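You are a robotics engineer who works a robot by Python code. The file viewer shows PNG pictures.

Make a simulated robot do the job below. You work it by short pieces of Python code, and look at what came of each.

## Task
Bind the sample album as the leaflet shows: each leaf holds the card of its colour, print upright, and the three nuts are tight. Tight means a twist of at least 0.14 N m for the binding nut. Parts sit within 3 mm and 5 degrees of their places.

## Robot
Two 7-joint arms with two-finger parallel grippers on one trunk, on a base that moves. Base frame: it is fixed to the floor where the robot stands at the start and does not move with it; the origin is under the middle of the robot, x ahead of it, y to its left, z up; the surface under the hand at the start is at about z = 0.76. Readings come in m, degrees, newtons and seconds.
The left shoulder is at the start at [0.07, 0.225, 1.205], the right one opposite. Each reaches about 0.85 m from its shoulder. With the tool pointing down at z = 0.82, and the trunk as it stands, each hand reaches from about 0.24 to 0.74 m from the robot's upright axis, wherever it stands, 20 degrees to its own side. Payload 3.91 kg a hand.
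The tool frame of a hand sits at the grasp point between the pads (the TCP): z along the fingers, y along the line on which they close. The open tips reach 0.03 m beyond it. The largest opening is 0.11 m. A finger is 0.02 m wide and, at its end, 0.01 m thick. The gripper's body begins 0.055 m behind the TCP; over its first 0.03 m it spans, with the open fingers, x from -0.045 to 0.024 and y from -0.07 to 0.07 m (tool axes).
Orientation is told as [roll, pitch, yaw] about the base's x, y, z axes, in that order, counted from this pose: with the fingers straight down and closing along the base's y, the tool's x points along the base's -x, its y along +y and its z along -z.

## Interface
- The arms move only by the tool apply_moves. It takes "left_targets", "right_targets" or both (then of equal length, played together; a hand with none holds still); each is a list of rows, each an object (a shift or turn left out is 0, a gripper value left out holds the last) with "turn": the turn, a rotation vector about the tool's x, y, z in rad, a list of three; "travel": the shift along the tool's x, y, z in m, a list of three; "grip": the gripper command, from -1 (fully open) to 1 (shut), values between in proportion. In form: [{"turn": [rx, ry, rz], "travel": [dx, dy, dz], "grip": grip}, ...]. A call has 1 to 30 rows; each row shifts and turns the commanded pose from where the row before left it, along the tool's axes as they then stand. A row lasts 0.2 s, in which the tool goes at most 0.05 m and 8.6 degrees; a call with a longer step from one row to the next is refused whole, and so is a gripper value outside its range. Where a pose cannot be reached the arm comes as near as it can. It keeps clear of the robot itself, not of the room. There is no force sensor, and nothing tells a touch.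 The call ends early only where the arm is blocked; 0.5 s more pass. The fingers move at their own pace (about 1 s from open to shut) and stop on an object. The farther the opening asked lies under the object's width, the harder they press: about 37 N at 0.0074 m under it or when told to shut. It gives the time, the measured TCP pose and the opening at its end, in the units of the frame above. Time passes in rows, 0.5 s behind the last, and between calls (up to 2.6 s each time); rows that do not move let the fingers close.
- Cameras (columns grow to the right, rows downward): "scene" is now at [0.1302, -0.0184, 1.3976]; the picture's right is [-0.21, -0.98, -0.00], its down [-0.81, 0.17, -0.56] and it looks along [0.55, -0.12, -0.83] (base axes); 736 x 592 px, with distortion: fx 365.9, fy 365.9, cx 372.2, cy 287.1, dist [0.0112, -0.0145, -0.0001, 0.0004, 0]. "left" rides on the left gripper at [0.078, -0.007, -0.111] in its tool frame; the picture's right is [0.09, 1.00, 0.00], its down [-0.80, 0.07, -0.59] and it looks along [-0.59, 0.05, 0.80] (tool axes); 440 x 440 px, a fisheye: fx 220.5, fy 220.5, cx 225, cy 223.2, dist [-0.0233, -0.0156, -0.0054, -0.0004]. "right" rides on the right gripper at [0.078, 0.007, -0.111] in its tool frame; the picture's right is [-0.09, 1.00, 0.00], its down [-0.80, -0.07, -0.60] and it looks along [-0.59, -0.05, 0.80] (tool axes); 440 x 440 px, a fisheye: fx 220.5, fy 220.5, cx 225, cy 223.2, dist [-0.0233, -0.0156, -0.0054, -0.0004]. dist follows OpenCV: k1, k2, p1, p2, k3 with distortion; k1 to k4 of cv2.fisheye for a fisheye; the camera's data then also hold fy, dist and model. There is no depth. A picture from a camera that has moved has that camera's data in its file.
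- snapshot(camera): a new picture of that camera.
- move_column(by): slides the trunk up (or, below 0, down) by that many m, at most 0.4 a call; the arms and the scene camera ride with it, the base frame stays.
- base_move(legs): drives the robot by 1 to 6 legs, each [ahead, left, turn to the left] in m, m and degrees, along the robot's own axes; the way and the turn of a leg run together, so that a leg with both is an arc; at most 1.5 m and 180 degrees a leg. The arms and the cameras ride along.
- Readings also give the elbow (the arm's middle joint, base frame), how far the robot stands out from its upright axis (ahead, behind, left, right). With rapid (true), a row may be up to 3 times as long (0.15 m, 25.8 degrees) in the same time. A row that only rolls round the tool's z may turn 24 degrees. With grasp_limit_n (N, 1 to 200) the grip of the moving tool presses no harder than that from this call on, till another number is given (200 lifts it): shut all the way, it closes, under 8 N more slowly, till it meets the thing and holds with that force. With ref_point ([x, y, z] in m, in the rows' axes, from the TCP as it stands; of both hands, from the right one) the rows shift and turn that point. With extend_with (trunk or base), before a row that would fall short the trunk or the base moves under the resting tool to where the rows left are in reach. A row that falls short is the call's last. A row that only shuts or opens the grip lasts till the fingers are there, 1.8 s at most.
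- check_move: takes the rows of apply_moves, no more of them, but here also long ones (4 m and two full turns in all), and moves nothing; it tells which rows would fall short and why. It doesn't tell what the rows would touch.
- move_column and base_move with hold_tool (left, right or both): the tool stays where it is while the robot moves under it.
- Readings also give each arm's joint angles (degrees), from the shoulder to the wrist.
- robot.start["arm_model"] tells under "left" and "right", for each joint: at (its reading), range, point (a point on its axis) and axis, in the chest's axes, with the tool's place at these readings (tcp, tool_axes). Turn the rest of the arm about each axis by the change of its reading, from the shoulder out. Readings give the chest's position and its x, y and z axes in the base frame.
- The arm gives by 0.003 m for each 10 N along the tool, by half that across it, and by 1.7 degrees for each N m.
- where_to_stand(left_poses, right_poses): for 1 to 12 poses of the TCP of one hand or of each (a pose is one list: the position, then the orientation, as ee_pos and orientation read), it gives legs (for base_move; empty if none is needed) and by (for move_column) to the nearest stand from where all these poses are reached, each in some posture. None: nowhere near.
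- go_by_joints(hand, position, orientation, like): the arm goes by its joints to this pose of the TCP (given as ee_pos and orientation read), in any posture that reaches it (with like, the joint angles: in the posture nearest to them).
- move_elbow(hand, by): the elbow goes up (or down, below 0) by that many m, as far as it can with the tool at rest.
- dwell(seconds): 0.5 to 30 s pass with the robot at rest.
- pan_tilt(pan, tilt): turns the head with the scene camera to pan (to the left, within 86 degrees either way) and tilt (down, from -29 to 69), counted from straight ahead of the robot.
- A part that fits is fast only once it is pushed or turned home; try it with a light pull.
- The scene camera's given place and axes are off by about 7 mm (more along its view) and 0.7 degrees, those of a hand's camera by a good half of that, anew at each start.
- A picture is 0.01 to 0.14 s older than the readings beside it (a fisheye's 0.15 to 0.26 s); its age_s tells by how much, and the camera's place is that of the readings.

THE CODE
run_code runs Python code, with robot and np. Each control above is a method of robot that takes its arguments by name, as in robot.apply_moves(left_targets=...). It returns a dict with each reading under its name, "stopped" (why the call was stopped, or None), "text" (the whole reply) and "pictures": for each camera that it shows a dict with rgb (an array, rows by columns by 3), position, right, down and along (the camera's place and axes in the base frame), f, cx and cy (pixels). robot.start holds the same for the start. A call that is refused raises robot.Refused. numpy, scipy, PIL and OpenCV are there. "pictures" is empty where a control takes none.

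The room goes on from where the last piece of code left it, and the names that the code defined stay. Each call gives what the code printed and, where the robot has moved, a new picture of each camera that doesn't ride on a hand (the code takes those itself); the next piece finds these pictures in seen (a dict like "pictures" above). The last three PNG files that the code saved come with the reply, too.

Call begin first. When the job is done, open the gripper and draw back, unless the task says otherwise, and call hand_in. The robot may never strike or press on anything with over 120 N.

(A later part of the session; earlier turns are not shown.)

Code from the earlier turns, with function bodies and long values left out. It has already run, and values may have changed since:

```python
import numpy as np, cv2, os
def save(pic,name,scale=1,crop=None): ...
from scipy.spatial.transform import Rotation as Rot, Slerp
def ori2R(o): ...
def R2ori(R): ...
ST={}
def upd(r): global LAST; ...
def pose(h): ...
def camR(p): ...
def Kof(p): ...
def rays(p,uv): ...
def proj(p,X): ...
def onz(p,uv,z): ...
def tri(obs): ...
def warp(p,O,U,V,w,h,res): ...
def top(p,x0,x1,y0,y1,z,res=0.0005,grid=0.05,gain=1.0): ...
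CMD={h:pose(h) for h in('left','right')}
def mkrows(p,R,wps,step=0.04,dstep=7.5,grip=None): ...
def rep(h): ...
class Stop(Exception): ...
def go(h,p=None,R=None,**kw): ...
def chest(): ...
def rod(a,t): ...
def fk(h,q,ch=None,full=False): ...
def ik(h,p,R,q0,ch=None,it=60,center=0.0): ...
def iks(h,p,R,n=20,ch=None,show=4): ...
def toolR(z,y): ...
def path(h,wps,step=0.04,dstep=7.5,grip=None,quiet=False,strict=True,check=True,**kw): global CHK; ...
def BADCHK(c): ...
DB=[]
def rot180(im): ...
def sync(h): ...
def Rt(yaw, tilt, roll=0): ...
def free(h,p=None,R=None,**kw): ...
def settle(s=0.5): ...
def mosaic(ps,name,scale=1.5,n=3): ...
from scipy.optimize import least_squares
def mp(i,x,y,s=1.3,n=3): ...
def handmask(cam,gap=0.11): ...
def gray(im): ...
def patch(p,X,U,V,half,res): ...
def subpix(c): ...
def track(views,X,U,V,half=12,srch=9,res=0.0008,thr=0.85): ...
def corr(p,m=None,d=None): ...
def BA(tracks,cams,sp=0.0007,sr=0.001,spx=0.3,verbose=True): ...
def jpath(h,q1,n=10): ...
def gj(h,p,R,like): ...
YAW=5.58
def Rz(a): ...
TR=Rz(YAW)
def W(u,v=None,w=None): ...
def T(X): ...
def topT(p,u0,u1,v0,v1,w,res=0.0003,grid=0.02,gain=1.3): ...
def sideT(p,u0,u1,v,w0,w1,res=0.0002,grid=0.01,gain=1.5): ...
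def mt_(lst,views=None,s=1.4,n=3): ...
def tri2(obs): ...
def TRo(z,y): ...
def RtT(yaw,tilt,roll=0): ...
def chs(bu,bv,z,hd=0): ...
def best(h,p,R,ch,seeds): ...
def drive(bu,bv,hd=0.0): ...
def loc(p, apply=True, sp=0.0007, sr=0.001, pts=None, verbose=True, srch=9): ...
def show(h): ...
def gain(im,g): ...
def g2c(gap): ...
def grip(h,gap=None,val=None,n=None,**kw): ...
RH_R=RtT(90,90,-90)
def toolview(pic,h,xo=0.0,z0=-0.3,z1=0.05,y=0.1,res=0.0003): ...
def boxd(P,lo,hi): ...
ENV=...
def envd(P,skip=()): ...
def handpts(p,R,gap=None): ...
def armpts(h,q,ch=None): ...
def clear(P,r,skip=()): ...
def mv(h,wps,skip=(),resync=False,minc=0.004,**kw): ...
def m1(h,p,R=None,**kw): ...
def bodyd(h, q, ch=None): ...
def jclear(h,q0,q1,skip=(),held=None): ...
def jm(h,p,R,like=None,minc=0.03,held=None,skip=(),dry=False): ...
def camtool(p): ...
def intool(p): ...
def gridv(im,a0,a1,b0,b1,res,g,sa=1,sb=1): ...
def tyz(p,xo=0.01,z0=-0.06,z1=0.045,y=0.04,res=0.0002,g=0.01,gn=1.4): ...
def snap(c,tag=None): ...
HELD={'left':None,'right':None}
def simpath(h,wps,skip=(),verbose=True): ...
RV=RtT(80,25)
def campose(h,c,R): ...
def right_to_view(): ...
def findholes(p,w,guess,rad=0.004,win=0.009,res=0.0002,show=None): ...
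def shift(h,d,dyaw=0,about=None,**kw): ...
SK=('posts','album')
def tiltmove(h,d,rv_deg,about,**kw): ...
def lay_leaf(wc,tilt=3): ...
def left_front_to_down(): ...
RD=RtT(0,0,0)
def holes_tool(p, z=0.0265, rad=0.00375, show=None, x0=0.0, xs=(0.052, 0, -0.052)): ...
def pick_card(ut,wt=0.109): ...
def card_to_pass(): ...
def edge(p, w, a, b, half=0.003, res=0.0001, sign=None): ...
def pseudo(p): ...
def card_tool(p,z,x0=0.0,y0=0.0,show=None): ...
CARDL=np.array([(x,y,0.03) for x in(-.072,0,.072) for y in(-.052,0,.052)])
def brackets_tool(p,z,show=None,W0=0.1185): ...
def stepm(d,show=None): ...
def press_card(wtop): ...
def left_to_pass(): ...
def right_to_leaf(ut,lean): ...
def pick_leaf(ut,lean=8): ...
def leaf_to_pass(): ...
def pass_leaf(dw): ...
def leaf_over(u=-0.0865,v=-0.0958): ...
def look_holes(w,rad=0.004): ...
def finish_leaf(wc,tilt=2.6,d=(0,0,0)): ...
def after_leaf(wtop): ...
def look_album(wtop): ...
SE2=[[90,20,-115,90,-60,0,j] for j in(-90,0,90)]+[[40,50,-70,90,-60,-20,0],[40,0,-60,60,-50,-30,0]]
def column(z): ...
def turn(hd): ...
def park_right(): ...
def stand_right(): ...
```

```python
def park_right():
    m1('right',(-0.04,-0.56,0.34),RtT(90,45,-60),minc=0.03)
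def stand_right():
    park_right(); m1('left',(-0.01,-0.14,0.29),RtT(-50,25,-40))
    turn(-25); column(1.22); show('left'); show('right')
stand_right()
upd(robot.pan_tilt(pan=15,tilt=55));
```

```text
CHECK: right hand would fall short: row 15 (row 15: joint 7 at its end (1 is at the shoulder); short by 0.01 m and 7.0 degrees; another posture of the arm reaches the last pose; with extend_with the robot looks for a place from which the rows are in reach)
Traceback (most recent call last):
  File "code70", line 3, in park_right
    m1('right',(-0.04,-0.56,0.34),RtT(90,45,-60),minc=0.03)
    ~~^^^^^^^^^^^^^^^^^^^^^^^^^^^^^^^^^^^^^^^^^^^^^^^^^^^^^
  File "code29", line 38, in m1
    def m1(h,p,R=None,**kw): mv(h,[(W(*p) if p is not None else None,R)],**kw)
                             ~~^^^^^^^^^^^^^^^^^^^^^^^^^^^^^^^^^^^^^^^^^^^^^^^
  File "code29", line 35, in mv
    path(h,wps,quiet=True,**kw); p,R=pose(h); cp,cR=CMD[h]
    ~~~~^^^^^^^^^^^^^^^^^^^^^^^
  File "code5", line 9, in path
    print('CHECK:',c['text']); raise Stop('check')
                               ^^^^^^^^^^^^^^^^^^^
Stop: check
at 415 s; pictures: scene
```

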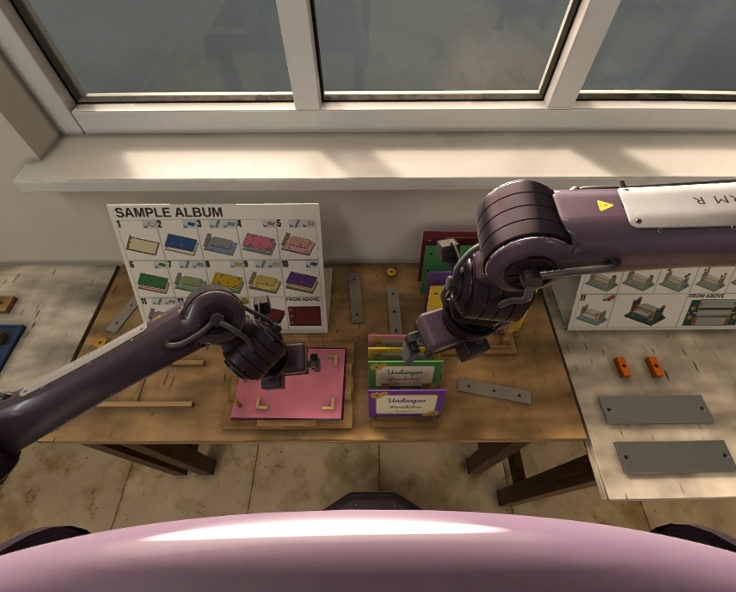

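```python
def park_right():
    m1('right',(-0.04,-0.56,0.34),RtT(90,45,100),minc=0.03)
stand_right()
upd(robot.pan_tilt(pan=15,tilt=55));
```

```text
right T [ -41.4 -560.4  337.7] err [-1.4 -0.4 -2.3] [ 0.5  0.1 -0. ] gap 0.1096 J [  96   95 -100  116  -67   40  -51] clr h114 a290
left T [ -10.  -138.5  290. ] err [-0.   1.5  0. ] [0.3 0.1 0.1] gap 0.1096 J [ 61  60 -65 131 -74 -18 -38] clr h56 a332
base [-0.4092 -0.2703] -24.78 None
chest z 1.2201
left T [   7.6 -321.7  185.8] elbow [-0.01  0.07  0.39] J [61.3, 60.1, -65.7, 131.0, -73.7, -18.0, -37.7]
right T [-202.4 -691.1  233.2] elbow [-0.57 -0.78  0.46] J [94.3, 94.4, -98.5, 115.6, -66.5, 39.4, -51.7]
at 423 s; pictures: scene
```

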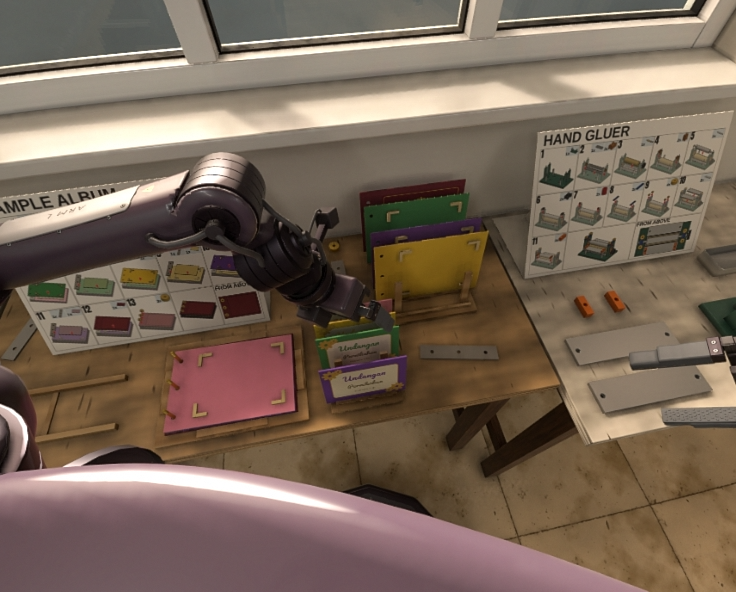

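```python
def strip_tool(p,z,x0=0.0,y0=0.0,yaw=0.0,show=None,win=0.009):
    q=pseudo(p); g=np.array([(x0+s*np.cos(np.radians(yaw)),y0+s*np.sin(np.radians(yaw))) for s in(0.052,0,-0.052)]); cz=T(q['position'])
    for it in range(2):
        h=findholes(q,0.1-z,g,rad=0.00375,show=show,win=win); k=0.104/np.linalg.norm(h[0]-h[2])
        g=cz[:2]+(h-cz[:2])*k; z+=(cz[2]-0.1+z)*(k-1)
    c=g.mean(0); yaw=np.degrees(np.arctan2(*(g[0]-g[2])[::-1]))
    print('strip in tool: x %.2f v %.2f ztop %.2f yaw %.2f midres'%(c[0]*1e3,c[1]*1e3,z*1e3,yaw),np.round((g[1]-c)*1e3,2)); return c[0],c[1],z,yaw
def tshift(h,x,v,dz,dyaw=0,**kw):
    # shift by pseudo tool coords (x, -y), dz along the tool, yaw about the vertical
    p,R=CMD[h]; mv(h,[(p+R@np.array([x,-v,dz]),Rz(dyaw)@R)],**kw)
grip('left',0.05,n=1)
mv('left',[(W(-0.016,-0.45,0.20),RtT(-101,5,0)),(W(-0.016,-0.524,0.17),RtT(-101,0,0))],minc=0.015)
m1('left',(-0.016,-0.524,0.06),RtT(-101,0,0),step=0.025); settle()
l=snap('left'); save(l,'a.png',2); r=strip_tool(l,0.056,show='c.png')
```

```text
left gap 0.0499 None
left T [ -14.2 -523.9  170.3] err [1.8 0.1 0.3] [-0.3  0.1 -0.1] gap 0.0499 J [ 103   -2 -111   81  -70   16  -83] clr h41 a167
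left T [ -15.  -525.4   58.8] err [ 1.  -1.4 -1.2] [-0.1  0.1 -0.1] gap 0.0499 J [  91   -6 -119   72  -62    9  -86] clr h22 a73
strip in tool: x -0.06 v -0.21 ztop 55.41 yaw 0.01 midres [ 0.02 -0.06]
at 431 s; pictures: scene, a.png, c.png
```

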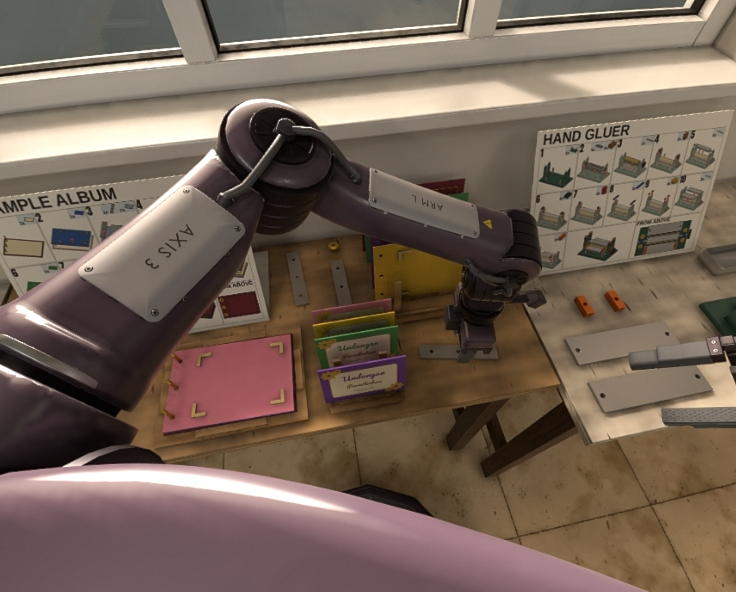

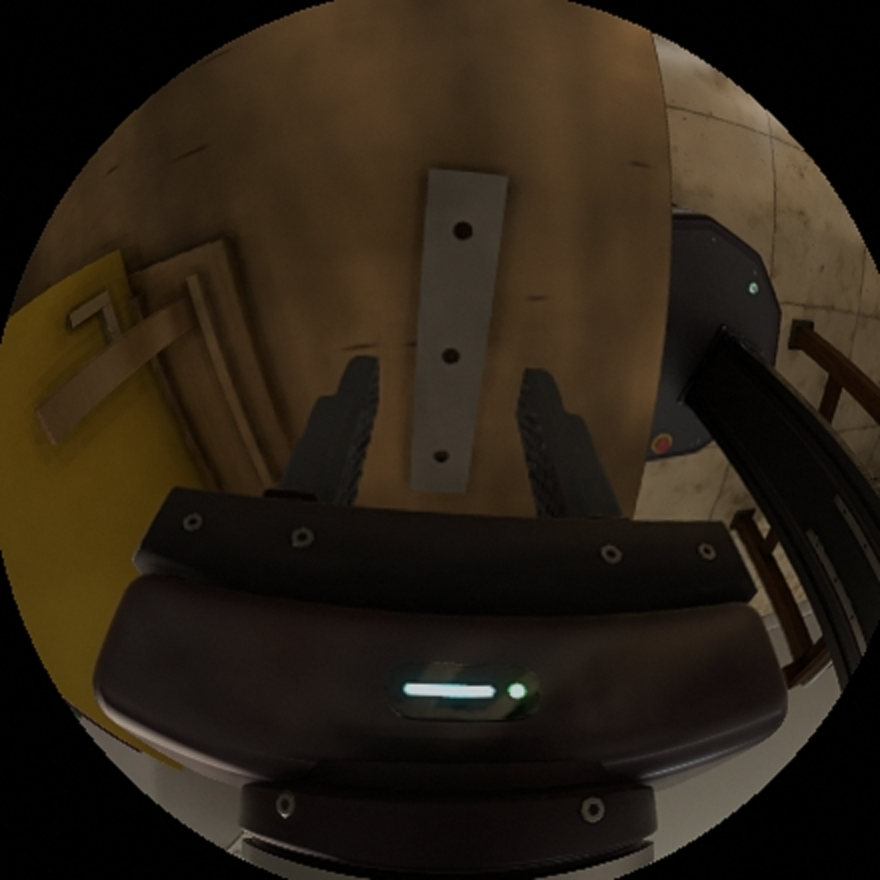

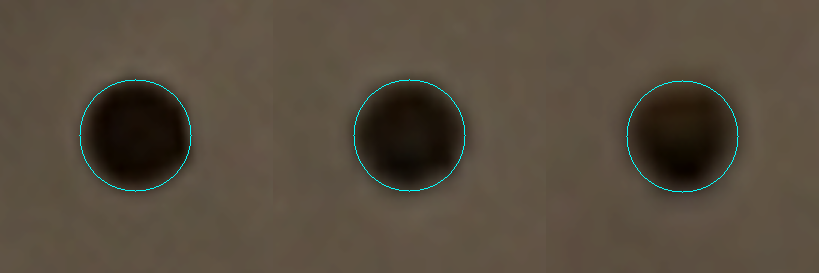

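```python
def grab_strip(r,lift=0.05,skip=()):
    sk=('table',)+tuple(skip)
    tshift('left',r[0],r[1],r[2]-0.031,dyaw=r[3],step=0.008,skip=sk); settle()
    l=snap('left'); r=strip_tool(l,0.031)
    tshift('left',r[0],r[1],r[2]-0.0270,step=0.003,skip=sk); settle()
    l=snap('left'); r=strip_tool(l,0.027)
    grip('left',val=1,n=2)
    shift('left',(0,0,lift),step=0.01,skip=sk)
    l=snap('left'); r=strip_tool(l,0.027,show='c.png'); save(l,'a.png',1.5)
    HELD['left']=np.array([(x,y,0.03) for x in(-.075,0,.075) for y in(-.014,.014)])
    return r
rs=grab_strip(r)
```

```text
left T [ -15.9 -524.4   34.9] err [ 0.3 -0.5 -0.7] [-0.1  0.1 -0.1] gap 0.0499 J [  88   -7 -121   69  -60    8  -87] clr h22 a58
strip in tool: x -0.06 v 0.69 ztop 30.62 yaw 0.06 midres [-0.1  -0.03]
left T [ -15.6 -524.4   31.3] err [-0.1 -0.4 -0.7] [ 0.   0.1 -0.1] gap 0.0499 J [  88   -7 -121   69  -60    8  -87] clr h21 a56
strip in tool: x -0.45 v -0.17 ztop 27.61 yaw -0.03 midres [-0.04 -0.01]
left gap 0.0267 None
left T [ -15.5 -522.7   82.4] err [0.  1.3 0.4] [0.  0.2 0. ] gap 0.0267 J [  95   -5 -119   75  -62   12  -84] clr h21 a91
strip in tool: x -0.93 v 0.18 ztop 27.87 yaw 0.00 midres [0.08 0.  ]
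at 436 s; pictures: scene, c.png, a.png
```

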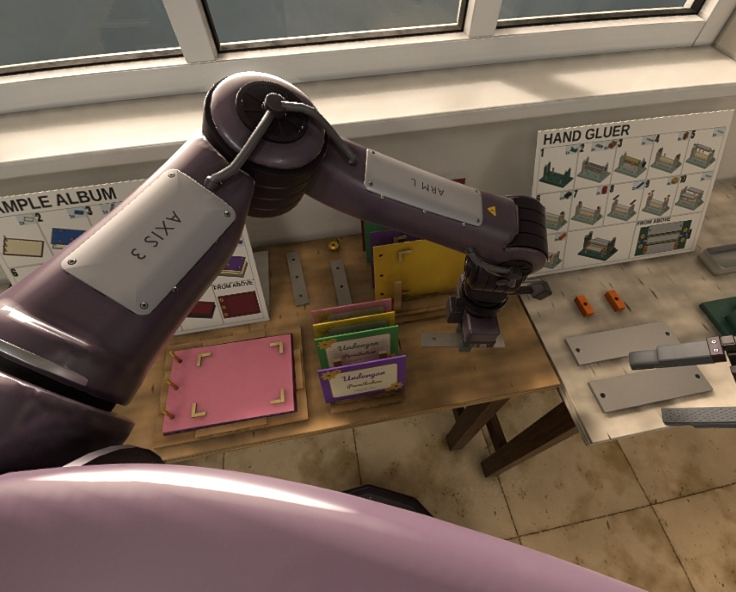

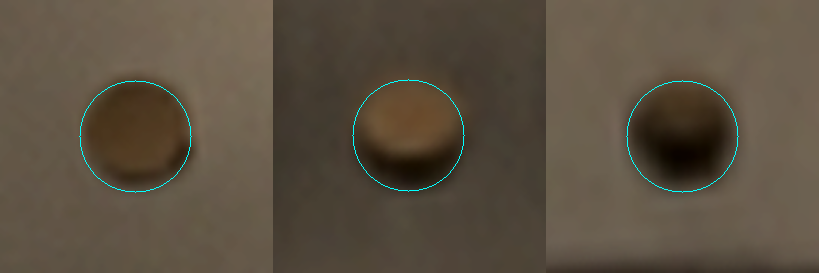

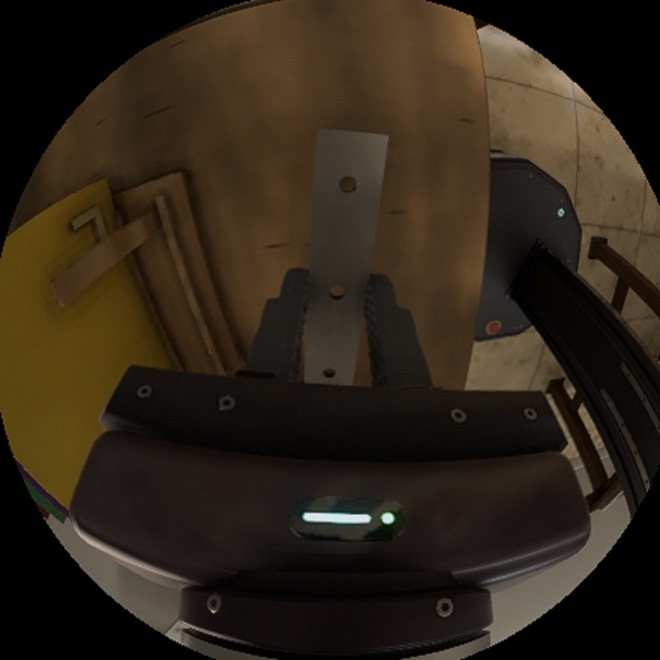

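```python
def stand_main():
    column(1.32); turn(0); upd(robot.pan_tilt(pan=0,tilt=55)); show('left'); show('right')
mv('left',[(W(-0.016,-0.52,0.185),RtT(-101,0,0)),(W(0.0,-0.33,0.19),RtT(-30,0,0))],step=0.025,dstep=6,minc=0.01)
stand_main()
cands=[p for p in DB if p['cam']=='left' and np.linalg.norm(T(p['tp'])-[0.002,0,0.0846])<0.002]; print([p['idx'] for p in cands])
def setpose(p,tp,tR=None):
    q=dict(p); tR=p['tR'] if tR is None else tR; t=intool(p); q['position']=tp+tR@t['position']; q['right'],q['down'],q['along']=(tR@camR(t)).T; q['tp']=tp; return q
REF=setpose(cands[0],W(0.00065,-0.0002,0.0846))
im=topT(REF,-0.1,0.12,0.0,0.2,0.0,res=0.0005,grid=0)
LM=[(0.100,0.0995,0),(0.009,0.0555,0),(0.093,0.033,0.008),(0.040,0.029,0.012),(0.091,-0.037,0.012),(0.079,-0.037,0.012),(0.044,0.093,0.012),(-0.044,0.093,0.012),(0.120,0.045,0.002),(0.120,-0.04,0.002),(0.103,-0.025,0),(0.075,0.183,0),(0.093,-0.222,0.008)]
def relloc(p,ref=None,lm=None,srch=10,res=0.0005,half=14,verbose=True):
    ref=ref or REF; lm=lm or LM; obs=[]
    for X in lm:
        X=W(*X); a=patch(p,X,TR[:,0],TR[:,1],half+srch,res); b=patch(ref,X,TR[:,0],TR[:,1],half,res)
        hp=lambda g: cv2.GaussianBlur(g,(0,0),1.2)-cv2.GaussianBlur(g,(0,0),6)
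        s=subpix(cv2.matchTemplate(hp(a[0]),hp(b[0]),cv2.TM_CCOEFF_NORMED))
        if s and s[2]>0.7: obs.append(np.r_[X,proj(p,X+(s[0]-srch)*res*TR[:,0]+(s[1]-srch)*res*TR[:,1])[0]])
    obs=np.array(obs)
    def f(d):
        q=setpose(p,p['tp']+d[:3],Rot.from_rotvec(d[3:]).as_matrix()@p['tR']); r=((proj(q,obs[:,:3])-obs[:,3:])/0.2).ravel(); r=np.sign(r)*np.sqrt(2*(np.sqrt(1+r*r)-1))
        return np.r_[r,d[:3]/0.0012,d[3:]/0.002]
    s=least_squares(f,np.zeros(6),x_scale=1e-3); q=setpose(p,p['tp']+s.x[:3],Rot.from_rotvec(s.x[3:]).as_matrix()@p['tR']); q['tR']=Rot.from_rotvec(s.x[3:]).as_matrix()@p['tR']
    if verbose: print('relloc n',len(obs),'TCP',np.round(T(q['tp'])*1e3,2),'was',np.round(T(p['tp'])*1e3,1),'rot',np.round(np.degrees(Rot.from_matrix(q['tR']@RD.T).as_rotvec()@TR),2),'px',np.round(np.median(np.linalg.norm(proj(q,obs[:,:3])-obs[:,3:],axis=1)),2))
    return q
for p in DB[cands[0]['idx']-1:cands[0]['idx']+1]: relloc(p)
save(topT(REF,-0.1,0.14,-0.24,0.2,0.0,res=0.0004,gain=1.8),'b.png')
```

```text
sim left hand 9 mm held:leaves arm 104 mm leaves margin 6
Traceback (most recent call last):
  File "code74", line 4, in <module>
    mv('left',[(W(-0.016,-0.52,0.185),RtT(-101,0,0)),(W(0.0,-0.33,0.19),RtT(-30,0,0))],step=0.025,dstep=6,minc=0.01)
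    ~~^^^^^^^^^^^^^^^^^^^^^^^^^^^^^^^^^^^^^^^^^^^^^^^^^^^^^^^^^^^^^^^^^^^^^^^^^^^^^^^^^^^^^^^^^^^^^^^^^^^^^^^^^^^^^^
  File "code29", line 34, in mv
    if min(a,b)<minc: simpath(h,wps,skip); raise Stop('clearance')
                                           ^^^^^^^^^^^^^^^^^^^^^^^
Stop: clearance
at 436 s; pictures: none, as the robot has not moved
```

```python
mv('left',[(W(-0.016,-0.52,0.20),RtT(-101,0,0)),(W(-0.01,-0.36,0.20),RtT(-60,5,0)),(W(0.0,-0.33,0.19),RtT(-40,5,0))],step=0.025,dstep=6,minc=0.01)
stand_main()
cands=[p for p in DB if p['cam']=='left' and np.linalg.norm(T(p['tp'])-[0.002,0,0.0846])<0.002]; print([p['idx'] for p in cands])
def setpose(p,tp,tR=None):
    q=dict(p); tR=p['tR'] if tR is None else tR; t=intool(p); q['position']=tp+tR@t['position']; q['right'],q['down'],q['along']=(tR@camR(t)).T; q['tp']=tp; return q
REF=setpose(cands[0],W(0.00065,-0.0002,0.0846))
LM=[(0.100,0.0995,0),(0.009,0.0555,0),(0.093,0.033,0.008),(0.040,0.029,0.012),(0.091,-0.037,0.012),(0.044,0.093,0.012),(-0.044,0.093,0.012),(0.120,0.045,0.002),(0.120,-0.04,0.002),(0.103,-0.025,0),(0.075,0.183,0),(0.093,-0.222,0.008)]
def relloc(p,ref=None,lm=None,srch=10,res=0.0005,half=14,verbose=True):
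    ref=ref or REF; lm=lm or LM; obs=[]
    for X in lm:
        X=W(*X); a=patch(p,X,TR[:,0],TR[:,1],half+srch,res); b=patch(ref,X,TR[:,0],TR[:,1],half,res)
        hp=lambda g: cv2.GaussianBlur(g,(0,0),1.2)-cv2.GaussianBlur(g,(0,0),6)
        s=subpix(cv2.matchTemplate(hp(a[0]),hp(b[0]),cv2.TM_CCOEFF_NORMED))
        if s and s[2]>0.7: obs.append(np.r_[X,proj(p,X+(s[0]-srch)*res*TR[:,0]+(s[1]-srch)*res*TR[:,1])[0]])
    obs=np.array(obs)
    def f(d):
        q=setpose(p,p['tp']+d[:3],Rot.from_rotvec(d[3:]).as_matrix()@p['tR']); r=((proj(q,obs[:,:3])-obs[:,3:])/0.2).ravel(); r=np.sign(r)*np.sqrt(2*(np.sqrt(1+r*r)-1))
        return np.r_[r,d[:3]/0.0012,d[3:]/0.002]
    s=least_squares(f,np.zeros(6),x_scale=1e-3); q=setpose(p,p['tp']+s.x[:3],Rot.from_rotvec(s.x[3:]).as_matrix()@p['tR']); q['tR']=Rot.from_rotvec(s.x[3:]).as_matrix()@p['tR']
    if verbose: print('relloc n',len(obs),'TCP',np.round(T(q['tp'])*1e3,2),'was',np.round(T(p['tp'])*1e3,1),'rot',np.round(np.degrees(Rot.from_matrix(q['tR']@RD.T).as_rotvec()@TR),2),'px',np.round(np.median(np.linalg.norm(proj(q,obs[:,:3])-obs[:,3:],axis=1)),2))
    return q
for p in DB[cands[0]['idx']-1:cands[0]['idx']+1]: relloc(p)
save(topT(REF,-0.1,0.14,-0.24,0.2,0.0,res=0.0004,gain=1.8),'b.png')
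```

```text
left T [   0.7 -329.5  189.9] err [ 0.7  0.5 -0.1] [0.1 0.1 0.1] gap 0.0267 J [ 110   37 -113  123  -70    3  -21] clr h17 a193
chest z 1.3176
base [-0.4115 -0.2701] -0.9800000000000004 None
left T [ -10.6 -156.5  290.2] elbow [-0.1   0.12  0.64] J [111.1, 36.7, -113.9, 123.2, -70.0, 3.4, -20.6]
right T [ -46.8 -567.4  332.1] elbow [-0.35 -0.8   0.56] J [93.0, 94.6, -96.6, 115.9, -66.7, 39.6, -51.3]
[80]
relloc n 11 TCP [-0.41 -0.3  92.68] was [ 0.9 -0.7 93.9] rot [-0.09  0.23 -0.08] px 0.25
relloc n 12 TCP [ 0.71 -0.2  84.56] was [ 2.1 -0.  84.6] rot [-0.08  0.24 -0.03] px 0.11
at 445 s; pictures: scene, b.png
```

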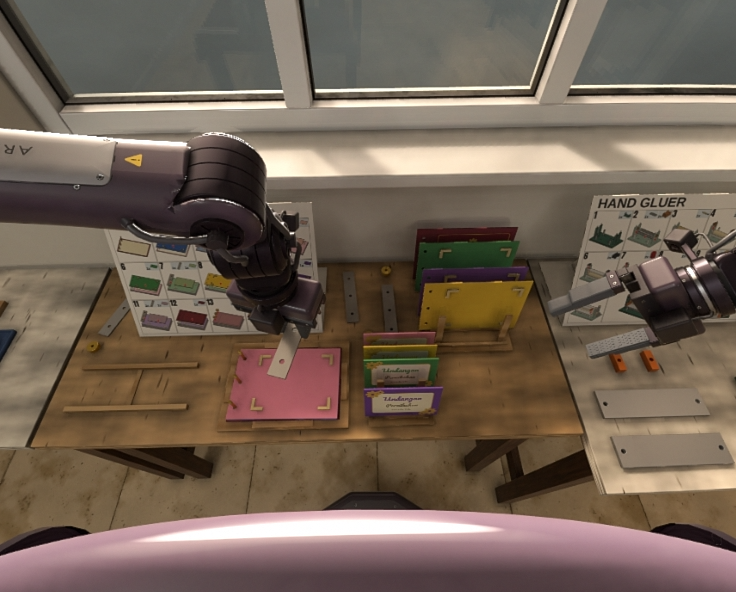

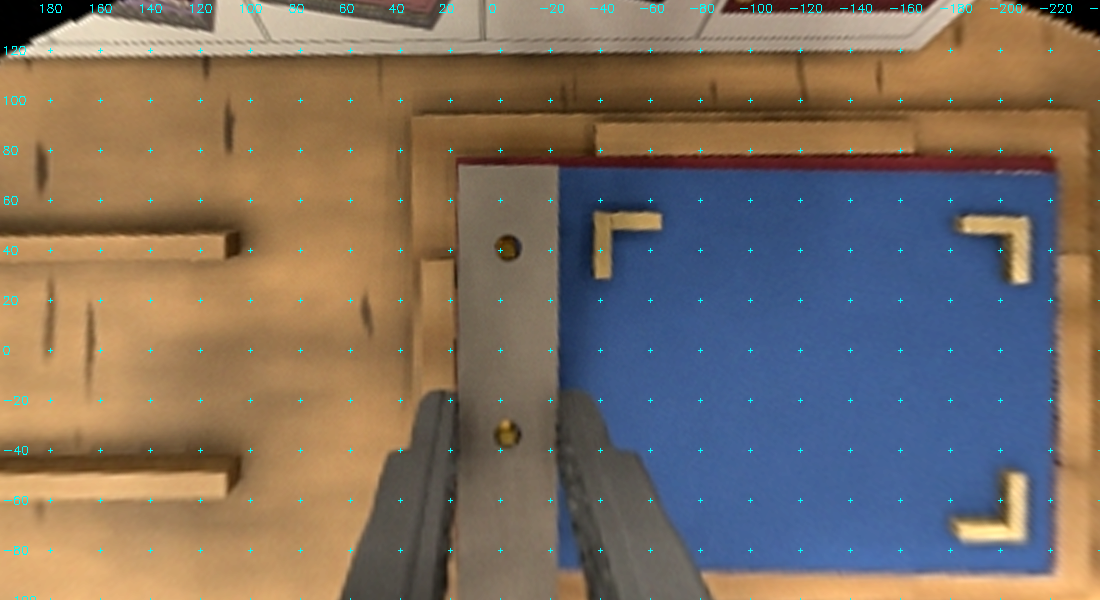

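```python
LM=[(0.089,0.1085,0),(0.013,0.053,0),(0.074,0.183,0),(0.111,-0.152,0),(0.108,-0.120,0),(0.104,-0.086,0),(0.104,-0.027,0),(0.093,0.034,0.008),(0.039,0.031,0.012),(0.091,-0.036,0.012),(0.091,-0.155,0.012),(0.044,0.103,0.012),(-0.044,0.103,0.012),(0.113,0.118,0),(0.122,0.007,0.002),(0.122,-0.079,0.002),(0.122,0.089,0.002)]
def strip_align(rs,tol=0.0004,n=4):
    x,v,z,yw=rs; wt=0.060+0.003+z+0.004
    for i in range(n):
        settle(); l=snap('left'); q=relloc(l)
        c=T(q['tp']+q['tR']@np.array([x,-v,z+0.004])); ax=(q['tR'][:,0]@TR); ya=np.degrees(np.arctan2(ax[1],ax[0]))+yw
        print('  strip centre',np.round(c*1e3,2),'yaw %.2f'%ya)
        if np.linalg.norm(c[:2])<tol and abs(ya)<0.3: break
        if i<n-1: shift('left',(-c[0]*0.8,-c[1]*0.8,(0.0625-c[2])*0.8),dyaw=-ya if abs(ya)>0.15 else 0,skip=SK)
    return c
def strip_over(rs):
    mv('left',[(W(0.0,-0.04,0.16),RD),(W(-rs[0],-rs[1],0.11),RD)],step=0.025,dstep=6,skip=SK)
    m1('left',(-rs[0],-rs[1],0.063+rs[2]+0.004),RD,step=0.006,skip=SK)
    c=strip_align(rs); return c
def strip_enter(c):
    shift('left',(0,0,0.054-c[2]),step=0.002,skip=SK); settle()
    l=snap('left'); relloc(l); save(l,'a.png',4,(150,80,300,270)); holes_tool(l,rs[2],show='c.png')
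c=strip_over(rs); strip_enter(c)
```

```text
left T [  0.4   0.5 110.7] err [-0.6  0.7  0.7] [-0.  -0.2 -0.1] gap 0.0267 J [  89   54 -125  104  -55   -9  -42] clr h76 a184
left T [ 2.  -1.1 93.6] err [ 1.1 -1.  -1.3] [-0.  -0.2 -0.1] gap 0.0267 J [  87   53 -126  102  -52  -10  -43] clr h65 a167
relloc n 17 TCP [-0.61 -0.42 93.51] was [ 0.9 -1.  93.9] rot [-0.08 -0.14 -0.16] px 0.14
  strip centre [-1.46 -0.28 61.64] yaw -0.15
left T [ 2.3  1.2 94.7] err [ 0.2  1.2 -0.9] [ 0.  -0.2 -0.2] gap 0.0267 J [  87   53 -126  102  -52  -10  -43] clr h66 a167
relloc n 17 TCP [ 1.14  0.54 94.26] was [ 2.2  1.  94.9] rot [-0.09 -0.14 -0.09] px 0.27
  strip centre [ 0.29  0.67 62.39] yaw -0.09
left T [ 2.1  0.9 95.1] err [ 0.2  1.3 -0.6] [ 0.  -0.2 -0.1] gap 0.0267 J [  87   53 -125  102  -53  -10  -43] clr h66 a168
relloc n 17 TCP [ 0.83  0.16 94.68] was [ 2.1  0.5 95.4] rot [-0.14 -0.19 -0.13] px 0.22
  strip centre [ 0.01  0.25 62.81] yaw -0.12
left T [ 2.4 -0.9 87.7] err [ 0.6 -0.4  0.9] [ 0.1 -0.2 -0.1] gap 0.0267 J [  86   52 -126  101  -52  -10  -43] clr h57 a160
relloc n 17 TCP [ 0.63 -0.61 85.87] was [ 1.4  0.2 86. ] rot [-0.09 -0.14 -0.12] px 0.18
at 453 s; pictures: scene, a.png, c.png
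```

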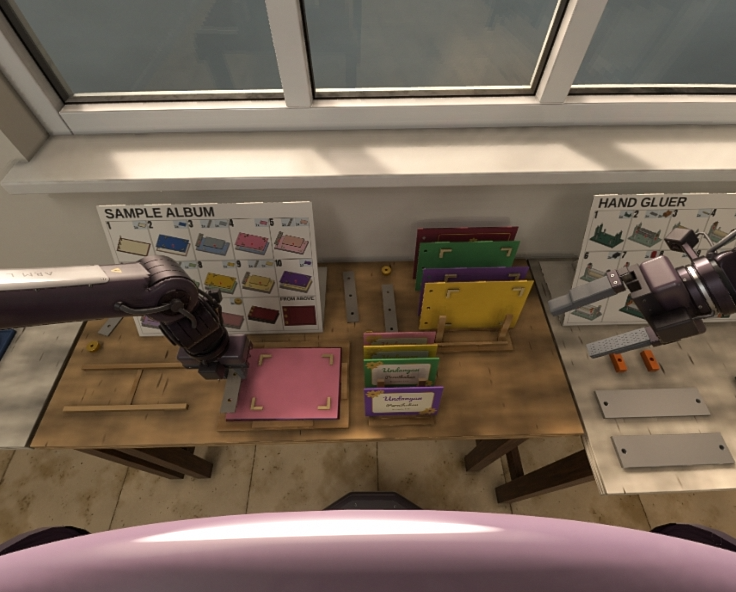

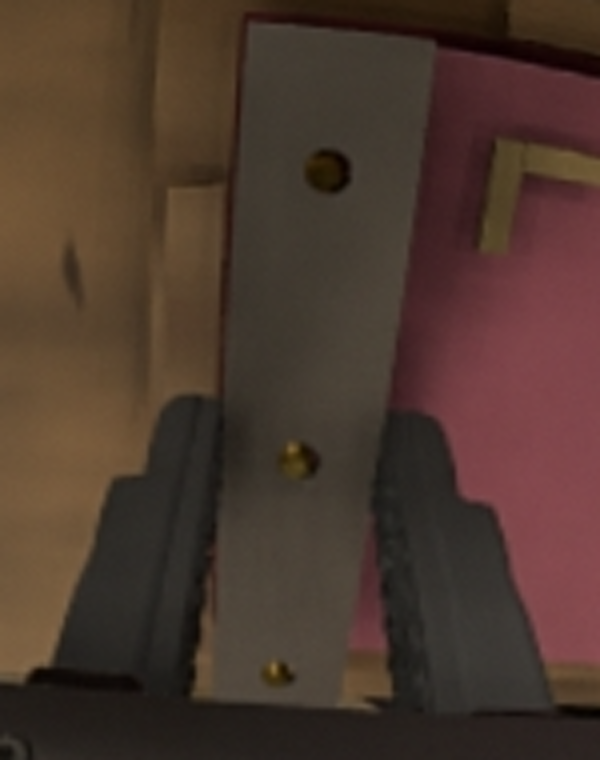

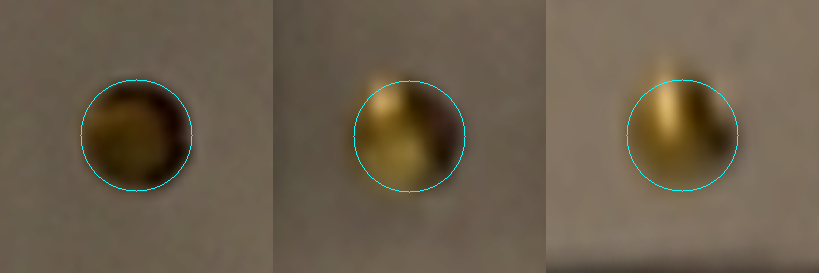

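```python
def strip_down(wleaf,dv=0.0):
    shift('left',(0,dv,wleaf+0.0004-0.054),step=0.005,skip=SK)
    grip('left',0.036,n=2); HELD['left']=None
    shift('left',(0,0,0.105-wleaf-0.02),step=0.015,skip=SK)
    l=snap('left'); save(l,'a.png',2)
    m1('left',(-0.02,-0.06,0.22),RD); grip('left',0.11,n=1)
def right_to_card(ut):
    grip('right',0.015,n=1)
    mv('right',[(W(-0.03,-0.45,0.27),RtT(0,0,60)),(W(ut+0.012,-0.385,0.21),RtT(0,-9,90))],minc=0.01,dstep=8)
    m1('right',(ut+0.006,-0.385,0.155),RtT(0,-9,90),step=0.02); settle()
    r_=snap('right'); save(topT(r_,-0.08,0.09,-0.43,-0.28,0.109,res=0.0002,grid=0.01),'b.png')
strip_down(0.021,0.0005)
right_to_card(0.0615)
```

```text
left T [ 0.6  1.1 53.7] err [-1.3  1.1 -0.5] [ 0.  -0.1 -0.2] gap 0.0267 J [  77   50 -122   95  -49  -11  -47] clr h24 a126
left gap 0.0357 None
left T [  2.    1.5 120.2] err [0.2 1.5 2. ] [ 0.  -0.1 -0.1] gap 0.0357 J [  85   56 -118  104  -58  -10  -44] clr h40 a193
left T [-20.3 -59.5 219.6] err [-0.3  0.5 -0.4] [ 0. -0.  0.] gap 0.0357 J [  94   55 -110  120  -74   -7  -26] clr h42 a276
left gap 0.1099 None
right gap 0.0154 None
right T [  75.2 -385.7  209.3] err [ 1.7 -0.7 -0.7] [-0.2 -0.3  0.1] gap 0.0154 J [ 82  24 -98  79 -82   2  54] clr h21 a153
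  sim right hand -8 mm leaves arm 129 mm leaves margin 3
Traceback (most recent call last):
  File "code77", line 14, in <module>
    right_to_card(0.0615)
    ~~~~~~~~~~~~~^^^^^^^^
  File "code77", line 11, in right_to_card
    m1('right',(ut+0.006,-0.385,0.155),RtT(0,-9,90),step=0.02); settle()
    ~~^^^^^^^^^^^^^^^^^^^^^^^^^^^^^^^^^^^^^^^^^^^^^^^^^^^^^^^^
  File "code29", line 38, in m1
    def m1(h,p,R=None,**kw): mv(h,[(W(*p) if p is not None else None,R)],**kw)
                             ~~^^^^^^^^^^^^^^^^^^^^^^^^^^^^^^^^^^^^^^^^^^^^^^^
  File "code29", line 34, in mv
    if min(a,b)<minc: simpath(h,wps,skip); raise Stop('clearance')
                                           ^^^^^^^^^^^^^^^^^^^^^^^
Stop: clearance
at 466 s; pictures: scene, a.png
```

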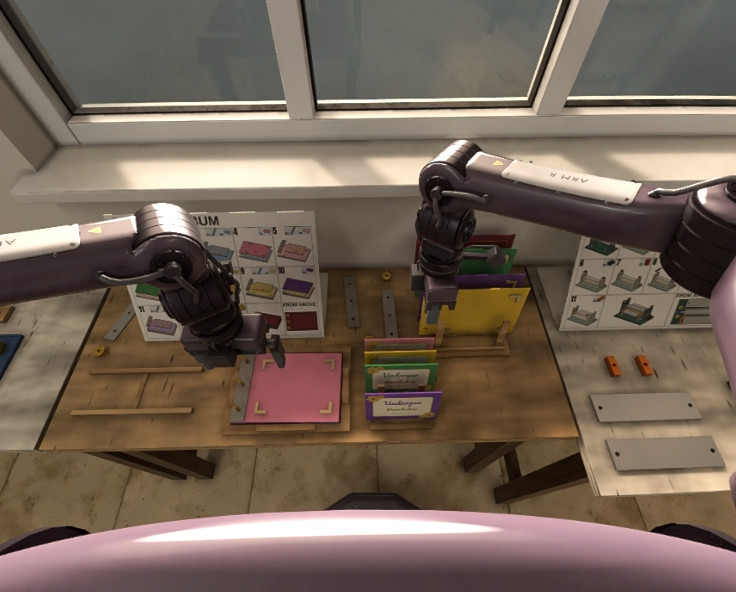

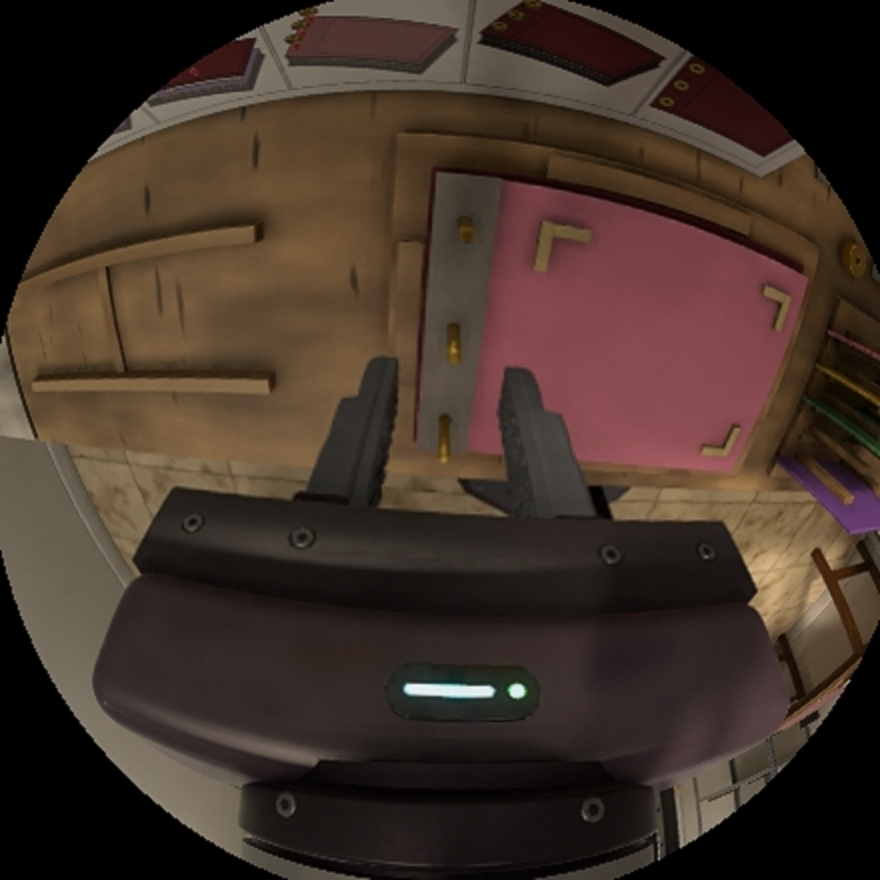

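```python
ENV['leaves']=([0.143,-0.61,0],[0.302,-0.384,0.158]); ENV['lrack']=([0.082,-0.60,0],[0.30,-0.395,0.09])
m1('right',(0.0675,-0.385,0.155),RtT(0,-9,90),step=0.02); settle()
r_=snap('right'); save(topT(r_,-0.08,0.09,-0.43,-0.28,0.109,res=0.0002,grid=0.01),'b.png'); print(ST['chest position'])
```

```text
right T [  67.  -385.7  155.2] err [-0.5 -0.7  0.2] [-0.2 -0.3  0.1] gap 0.0154 J [  85   22 -112   79  -71    7   57] clr h15 a135
[0.0713, -0.3609, 1.3291]
at 468 s; pictures: scene, b.png
```

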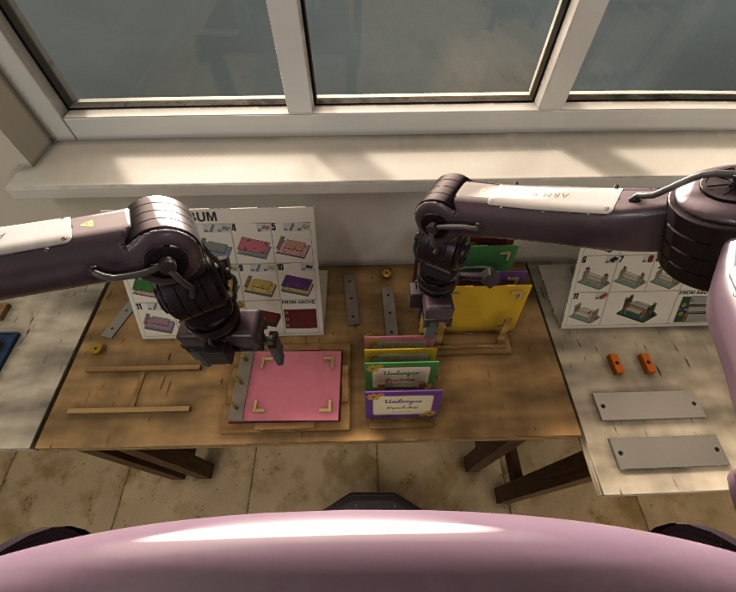

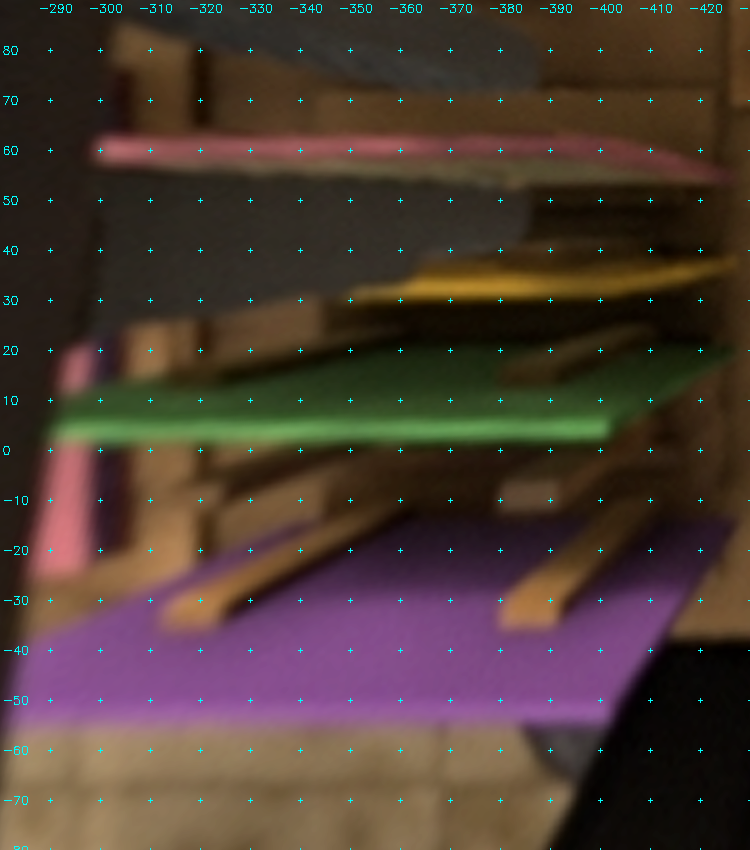

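```python
def card_center():
    m1('left',(0.022,-0.2658,0.243),RD,step=0.01); settle()
    l=snap('left'); xc,yc,z,yw=card_tool(l,0.042)
    tshift('left',xc,yc,z-0.0335,dyaw=(yw+0.15) if abs(yw+0.15)>0.2 else 0,step=0.004); settle()
    l=snap('left'); xc,yc,z,yw=card_tool(l,0.0335)
    if abs(yc)>0.0015: raise Stop('off')
    tshift('left',xc*0.7,yc*0.7,z-0.0262,step=0.003); settle()
    l=snap('left'); r=card_tool(l,0.0262,show='b.png'); return r
pick_card(0.061); card_to_pass(); r=card_center()
```

```text
right T [  68.1 -385.4  154. ] err [ 1.3 -0.4  0.6] [-0.2 -0.3  0.2] gap 0.0154 J [  85   21 -112   79  -71    7   57] clr h33 a135
right T [  64.1 -384.7  124.3] err [1.9 0.3 0.5] [-0.2 -0.3  0.2] gap 0.0154 J [  82   21 -112   77  -69    5   56] clr h8 a109
right gap 0.0018 None
right T [  65.1 -384.6  139.1] err [0.6 0.4 0.5] [-0.4  0.2  0.1] gap 0.0018 J [  83   21 -111   78  -71    6   57] clr h22 a120
right T [  77.8 -384.1  250.7] err [0.1 0.9 3.4] [-0.2  0.  -0.1] gap 0.0018 J [ 102   23 -117   89  -72   18   64] clr h38 a175
right T [ -29.5 -329.6  198.6] err [ 0.5  0.4 -1.4] [ 0.  -0.  -0.2] gap 0.0018 J [ 44  56 -95  96   4  50 133] clr h22 a90
left T [  25.3 -264.2  262.2] err [ 0.3 -0.2  0.2] [-0.   0.2  0. ] gap 0.1099 J [ 102   14 -110   99  -72    9   -4] clr h123 a248
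left T [  22.5 -266.2  242.7] err [ 0.5 -0.4 -0.3] [-0.1  0.2  0. ] gap 0.1099 J [ 100   13 -111   98  -70    7   -4] clr h104 a243
card in tool: x 4.53 v 0.41 ztop 43.01 yaw -0.23 -0.44 widths 104.00 104.00
left T [  24.2 -265.2  231.5] err [-2.3  0.2 -2. ] [-0.1  0.2  0. ] gap 0.1099 J [  99   13 -112   97  -69    6   -5] clr h94 a235
card in tool: x 0.13 v -0.09 ztop 33.06 yaw -0.32 -0.41 widths 103.97 104.02
left T [  24.7 -265.   225.4] err [-1.9  0.5 -1.2] [-0.1  0.1  0. ] gap 0.1099 J [  98   12 -112   96  -69    5   -6] clr h88 a233
card in tool: x 0.48 v 0.17 ztop 25.99 yaw -0.24 -0.40 widths 104.03 103.97
at 486 s; pictures: scene, b.png
```

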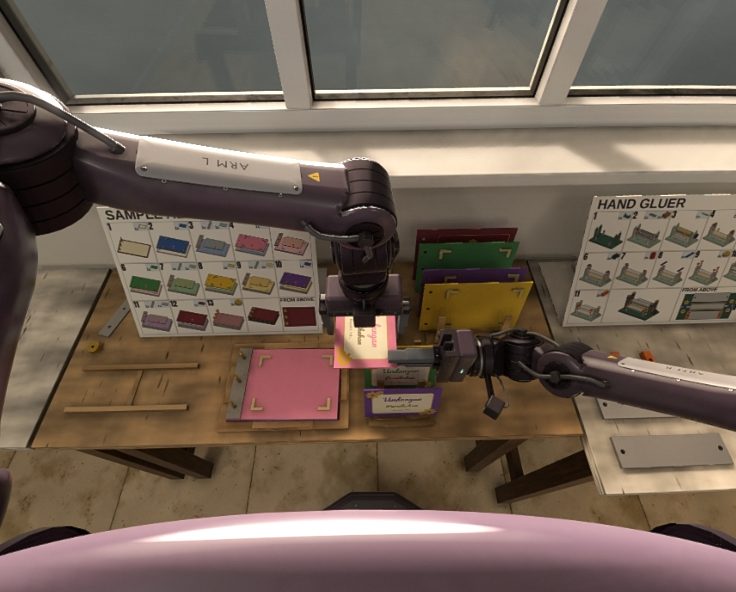

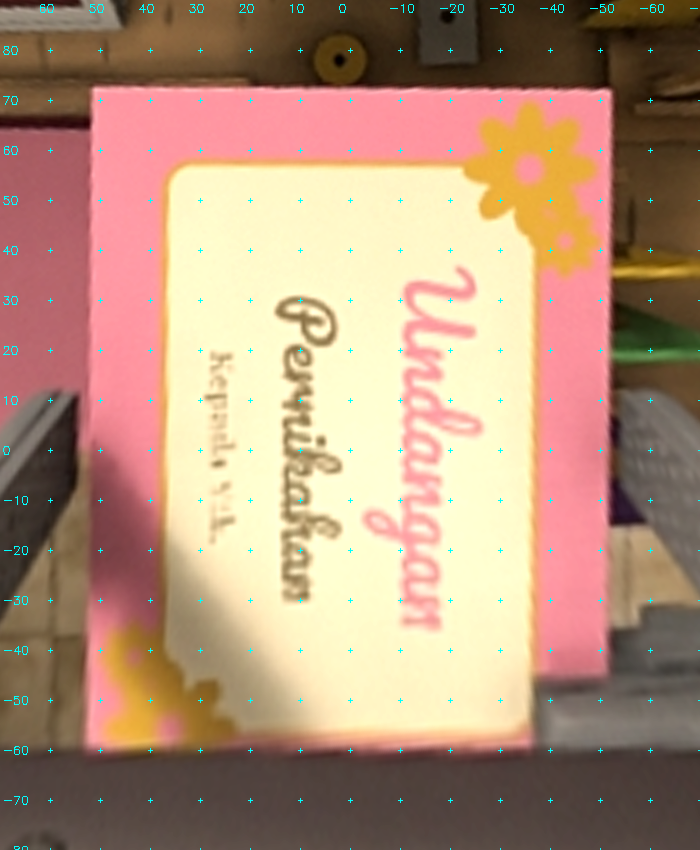

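```python
def card_take():
    grip('left',val=1,n=5,grasp_limit_n=18)
    if not 0.101<ST['left_finger_gap']<0.1045: raise Stop('card grip')
    grip('right',0.02,n=2); HELD['right']=None
    m1('right',(-0.03,-0.40,0.20),RH_R,step=0.015)
    l=snap('left'); rc=card_tool(l,0.0262); HELD['left']=CARDL; return rc
def card_place(rc,wleaf,u=-0.001,v=-0.113,yaw=-0.3):
    R=RtT(90+yaw-rc[3],0,0)
    mv('left',[(W(0.0,-0.115,0.17),RtT(70,0,0)),(W(u,v-rc[0],0.10),R)],step=0.025,dstep=6,minc=0.01)
    m1('left',(u,v-rc[0],wleaf+0.039),R,step=0.012,skip=SK); z=0.036
    for zt in (0.034,0.0315):
        for i in range(5):
            settle(); l=snap('left'); x,y,z,yw=brackets_tool(l,z); dx,dy,dyaw=x-rc[0]-0.0002,y-rc[1],yw-rc[3]
            if max(abs(dx),abs(dy))<0.00045 and abs(dyaw)<0.3 and abs(z-zt)<0.001: break
            if max(abs(dx),abs(dy))>0.004: raise Stop('pocket off')
            tshift('left',dx*0.7,dy*0.7,z-zt,dyaw=dyaw*0.7 if abs(dyaw)>0.25 else 0,step=0.002,skip=SK); z=zt
    tshift('left',0,0,z-0.0280,step=0.0015,skip=SK); settle()
    l=snap('left'); r=brackets_tool(l,0.0284,show='b.png'); return r
rc=card_take(); r=card_place(rc,0.021)
```

```text
left gap 0.1032 None
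right gap 0.0199 None
right T [ -29.1 -399.   199.4] err [ 0.9  1.  -0.6] [ 0.   0.1 -0.2] gap 0.0199 J [ 44  63 -94  94   3  59 132] clr h29 a102
card in tool: x 0.29 v 0.05 ztop 26.48 yaw -0.32 -0.49 widths 103.95 104.05
left T [  -0.9 -114.8   99.1] err [ 0.1 -1.5 -0.9] [0.1 0.1 0. ] gap 0.1032 J [  79   37 -115  100  -60  -14   62] clr h39 a172
left T [  -0.4 -113.8   60.2] err [ 0.6 -0.6  0.2] [0.2 0.1 0. ] gap 0.1032 J [  74   35 -116   94  -56  -16   58] clr h30 a142
pocket in tool: x 1.31 v 2.02 (at brackets 1.21) ztop 39.15 yaw -0.68
left T [  -2.5 -113.7   54.4] err [-0.1 -1.  -0.4] [0.1 0.  0.2] gap 0.1032 J [  73   35 -116   94  -55  -16   58] clr h25 a139
pocket in tool: x 1.61 v 2.24 (at brackets 1.35) ztop 39.33 yaw -0.74
left T [  -3.  -112.4   52.6] err [ 0.9 -0.4  3.1] [-0.4  0.1 -0.2] gap 0.1032 J [  73   35 -116   93  -54  -16   57] clr h20 a139
pocket in tool: x 0.84 v 1.55 (at brackets 1.16) ztop 35.28 yaw -0.33
left T [  -3.1 -112.4   52.6] err [ 1.8 -0.7  4.4] [-0.4  0.1 -0.3] gap 0.1032 J [  73   35 -116   93  -54  -16   57] clr h18 a140
pocket in tool: x 0.81 v 1.49 (at brackets 1.13) ztop 35.33 yaw -0.30
left T [  -3.2 -112.4   52.6] err [ 2.7 -0.9  5.7] [-0.3  0.1 -0.2] gap 0.1032 J [  73   35 -116   93  -54  -16   57] clr h17 a140
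pocket in tool: x 0.82 v 1.49 (at brackets 1.14) ztop 35.39 yaw -0.29
left T [  -3.5 -112.3   52.3] err [ 3.4 -1.1  6.8] [-0.2 -0.2 -0.2] gap 0.1034 J [  73   35 -116   94  -54  -16   57] clr h16 a139
pocket in tool: x 0.76 v 1.67 (at brackets 1.35) ztop 34.98 yaw -0.27
left T [  -3.6 -112.4   52.1] err [ 4.5 -1.4 10.1] [-0.2 -0.3 -0.2] gap 0.1032 J [  73   35 -116   93  -54  -16   56] clr h12 a140
pocket in tool: x 0.76 v 1.69 (at brackets 1.36) ztop 35.01 yaw -0.28
left T [  -3.  -113.2   51.4] err [ 6.2 -2.4 12.9] [-0.1 -0.3 -0.3] gap 0.1032 J [  73   35 -116   93  -54  -16   56] clr h9 a138
pocket in tool: x 0.78 v 1.64 (at brackets 1.34) ztop 34.84 yaw -0.25
left T [  -3.  -113.3   51.1] err [ 7.3 -2.7 15.9] [-0.  -0.2 -0.2] gap 0.1032 J [  74   35 -117   93  -54  -16   57] clr h5 a138
pocket in tool: x 0.79 v 1.59 (at brackets 1.30) ztop 34.74 yaw -0.24
  sim left hand 2 mm held:table arm 128 mm cards margin 29
Traceback (most recent call last):
  File "code80", line 20, in <module>
    rc=card_take(); r=card_place(rc,0.021)
                      ~~~~~~~~~~^^^^^^^^^^
  File "code80", line 17, in card_place
    tshift('left',dx*0.7,dy*0.7,z-zt,dyaw=dyaw*0.7 if abs(dyaw)>0.25 else 0,step=0.002,skip=SK); z=zt
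    ~~~~~~^^^^^^^^^^^^^^^^^^^^^^^^^^^^^^^^^^^^^^^^^^^^^^^^^^^^^^^^^^^^^^^^^^^^^^^^^^^^^^^^^^^^^
  File "code72", line 11, in tshift
    p,R=CMD[h]; mv(h,[(p+R@np.array([x,-v,dz]),Rz(dyaw)@R)],**kw)
                ~~^^^^^^^^^^^^^^^^^^^^^^^^^^^^^^^^^^^^^^^^^^^^^^^
  File "code29", line 34, in mv
    if min(a,b)<minc: simpath(h,wps,skip); raise Stop('clearance')
                                           ^^^^^^^^^^^^^^^^^^^^^^^
Stop: clearance
at 506 s; pictures: scene
```

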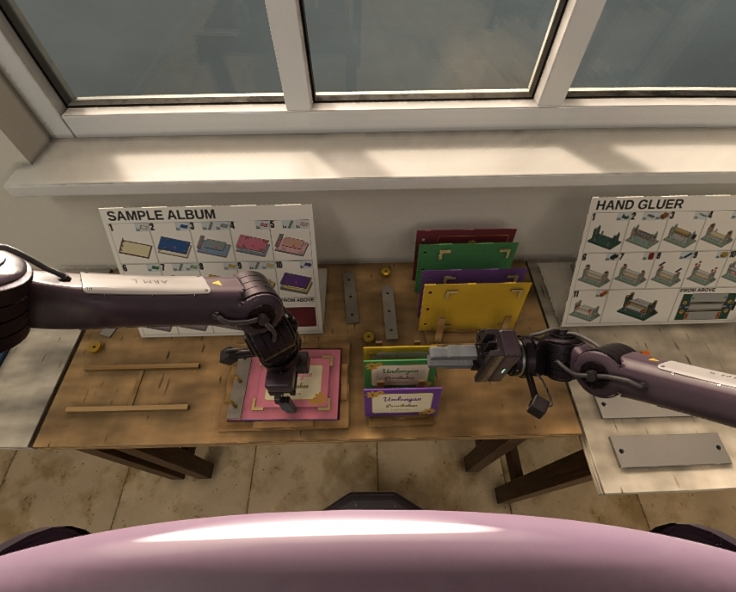

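```python
p,R=CMD['left']; t=T(p); print(t)
path('left',[(W(t[0]+0.005,t[1]-0.002,0.049),R),(W(-0.002,-0.1130,0.060),R)],step=0.005); settle()
l=snap('left'); print(T(l['tp'])*1e3); save(l,'a.png',2)
save(topT(pseudo(l),0.0,0.1,-0.08,0.08,0.1-0.036,res=0.00015,grid=0.01),'b.png')
```

```text
[-0.0104 -0.1106  0.0352]
left t 507.6 pos [ 0.4565 -0.1665  0.8199] ori [-0.1, 0.0, -85.0] gap 0.1032 err mm [ 0.1  0.2 -0.1] deg [-0.   0.1 -0.3] J [74.4, 35.1, -116.5, 94.6, -55.2, -15.4, 57.8] stop None
[  -1.7079 -112.363    59.9975]
at 508 s; pictures: scene, a.png, b.png
```

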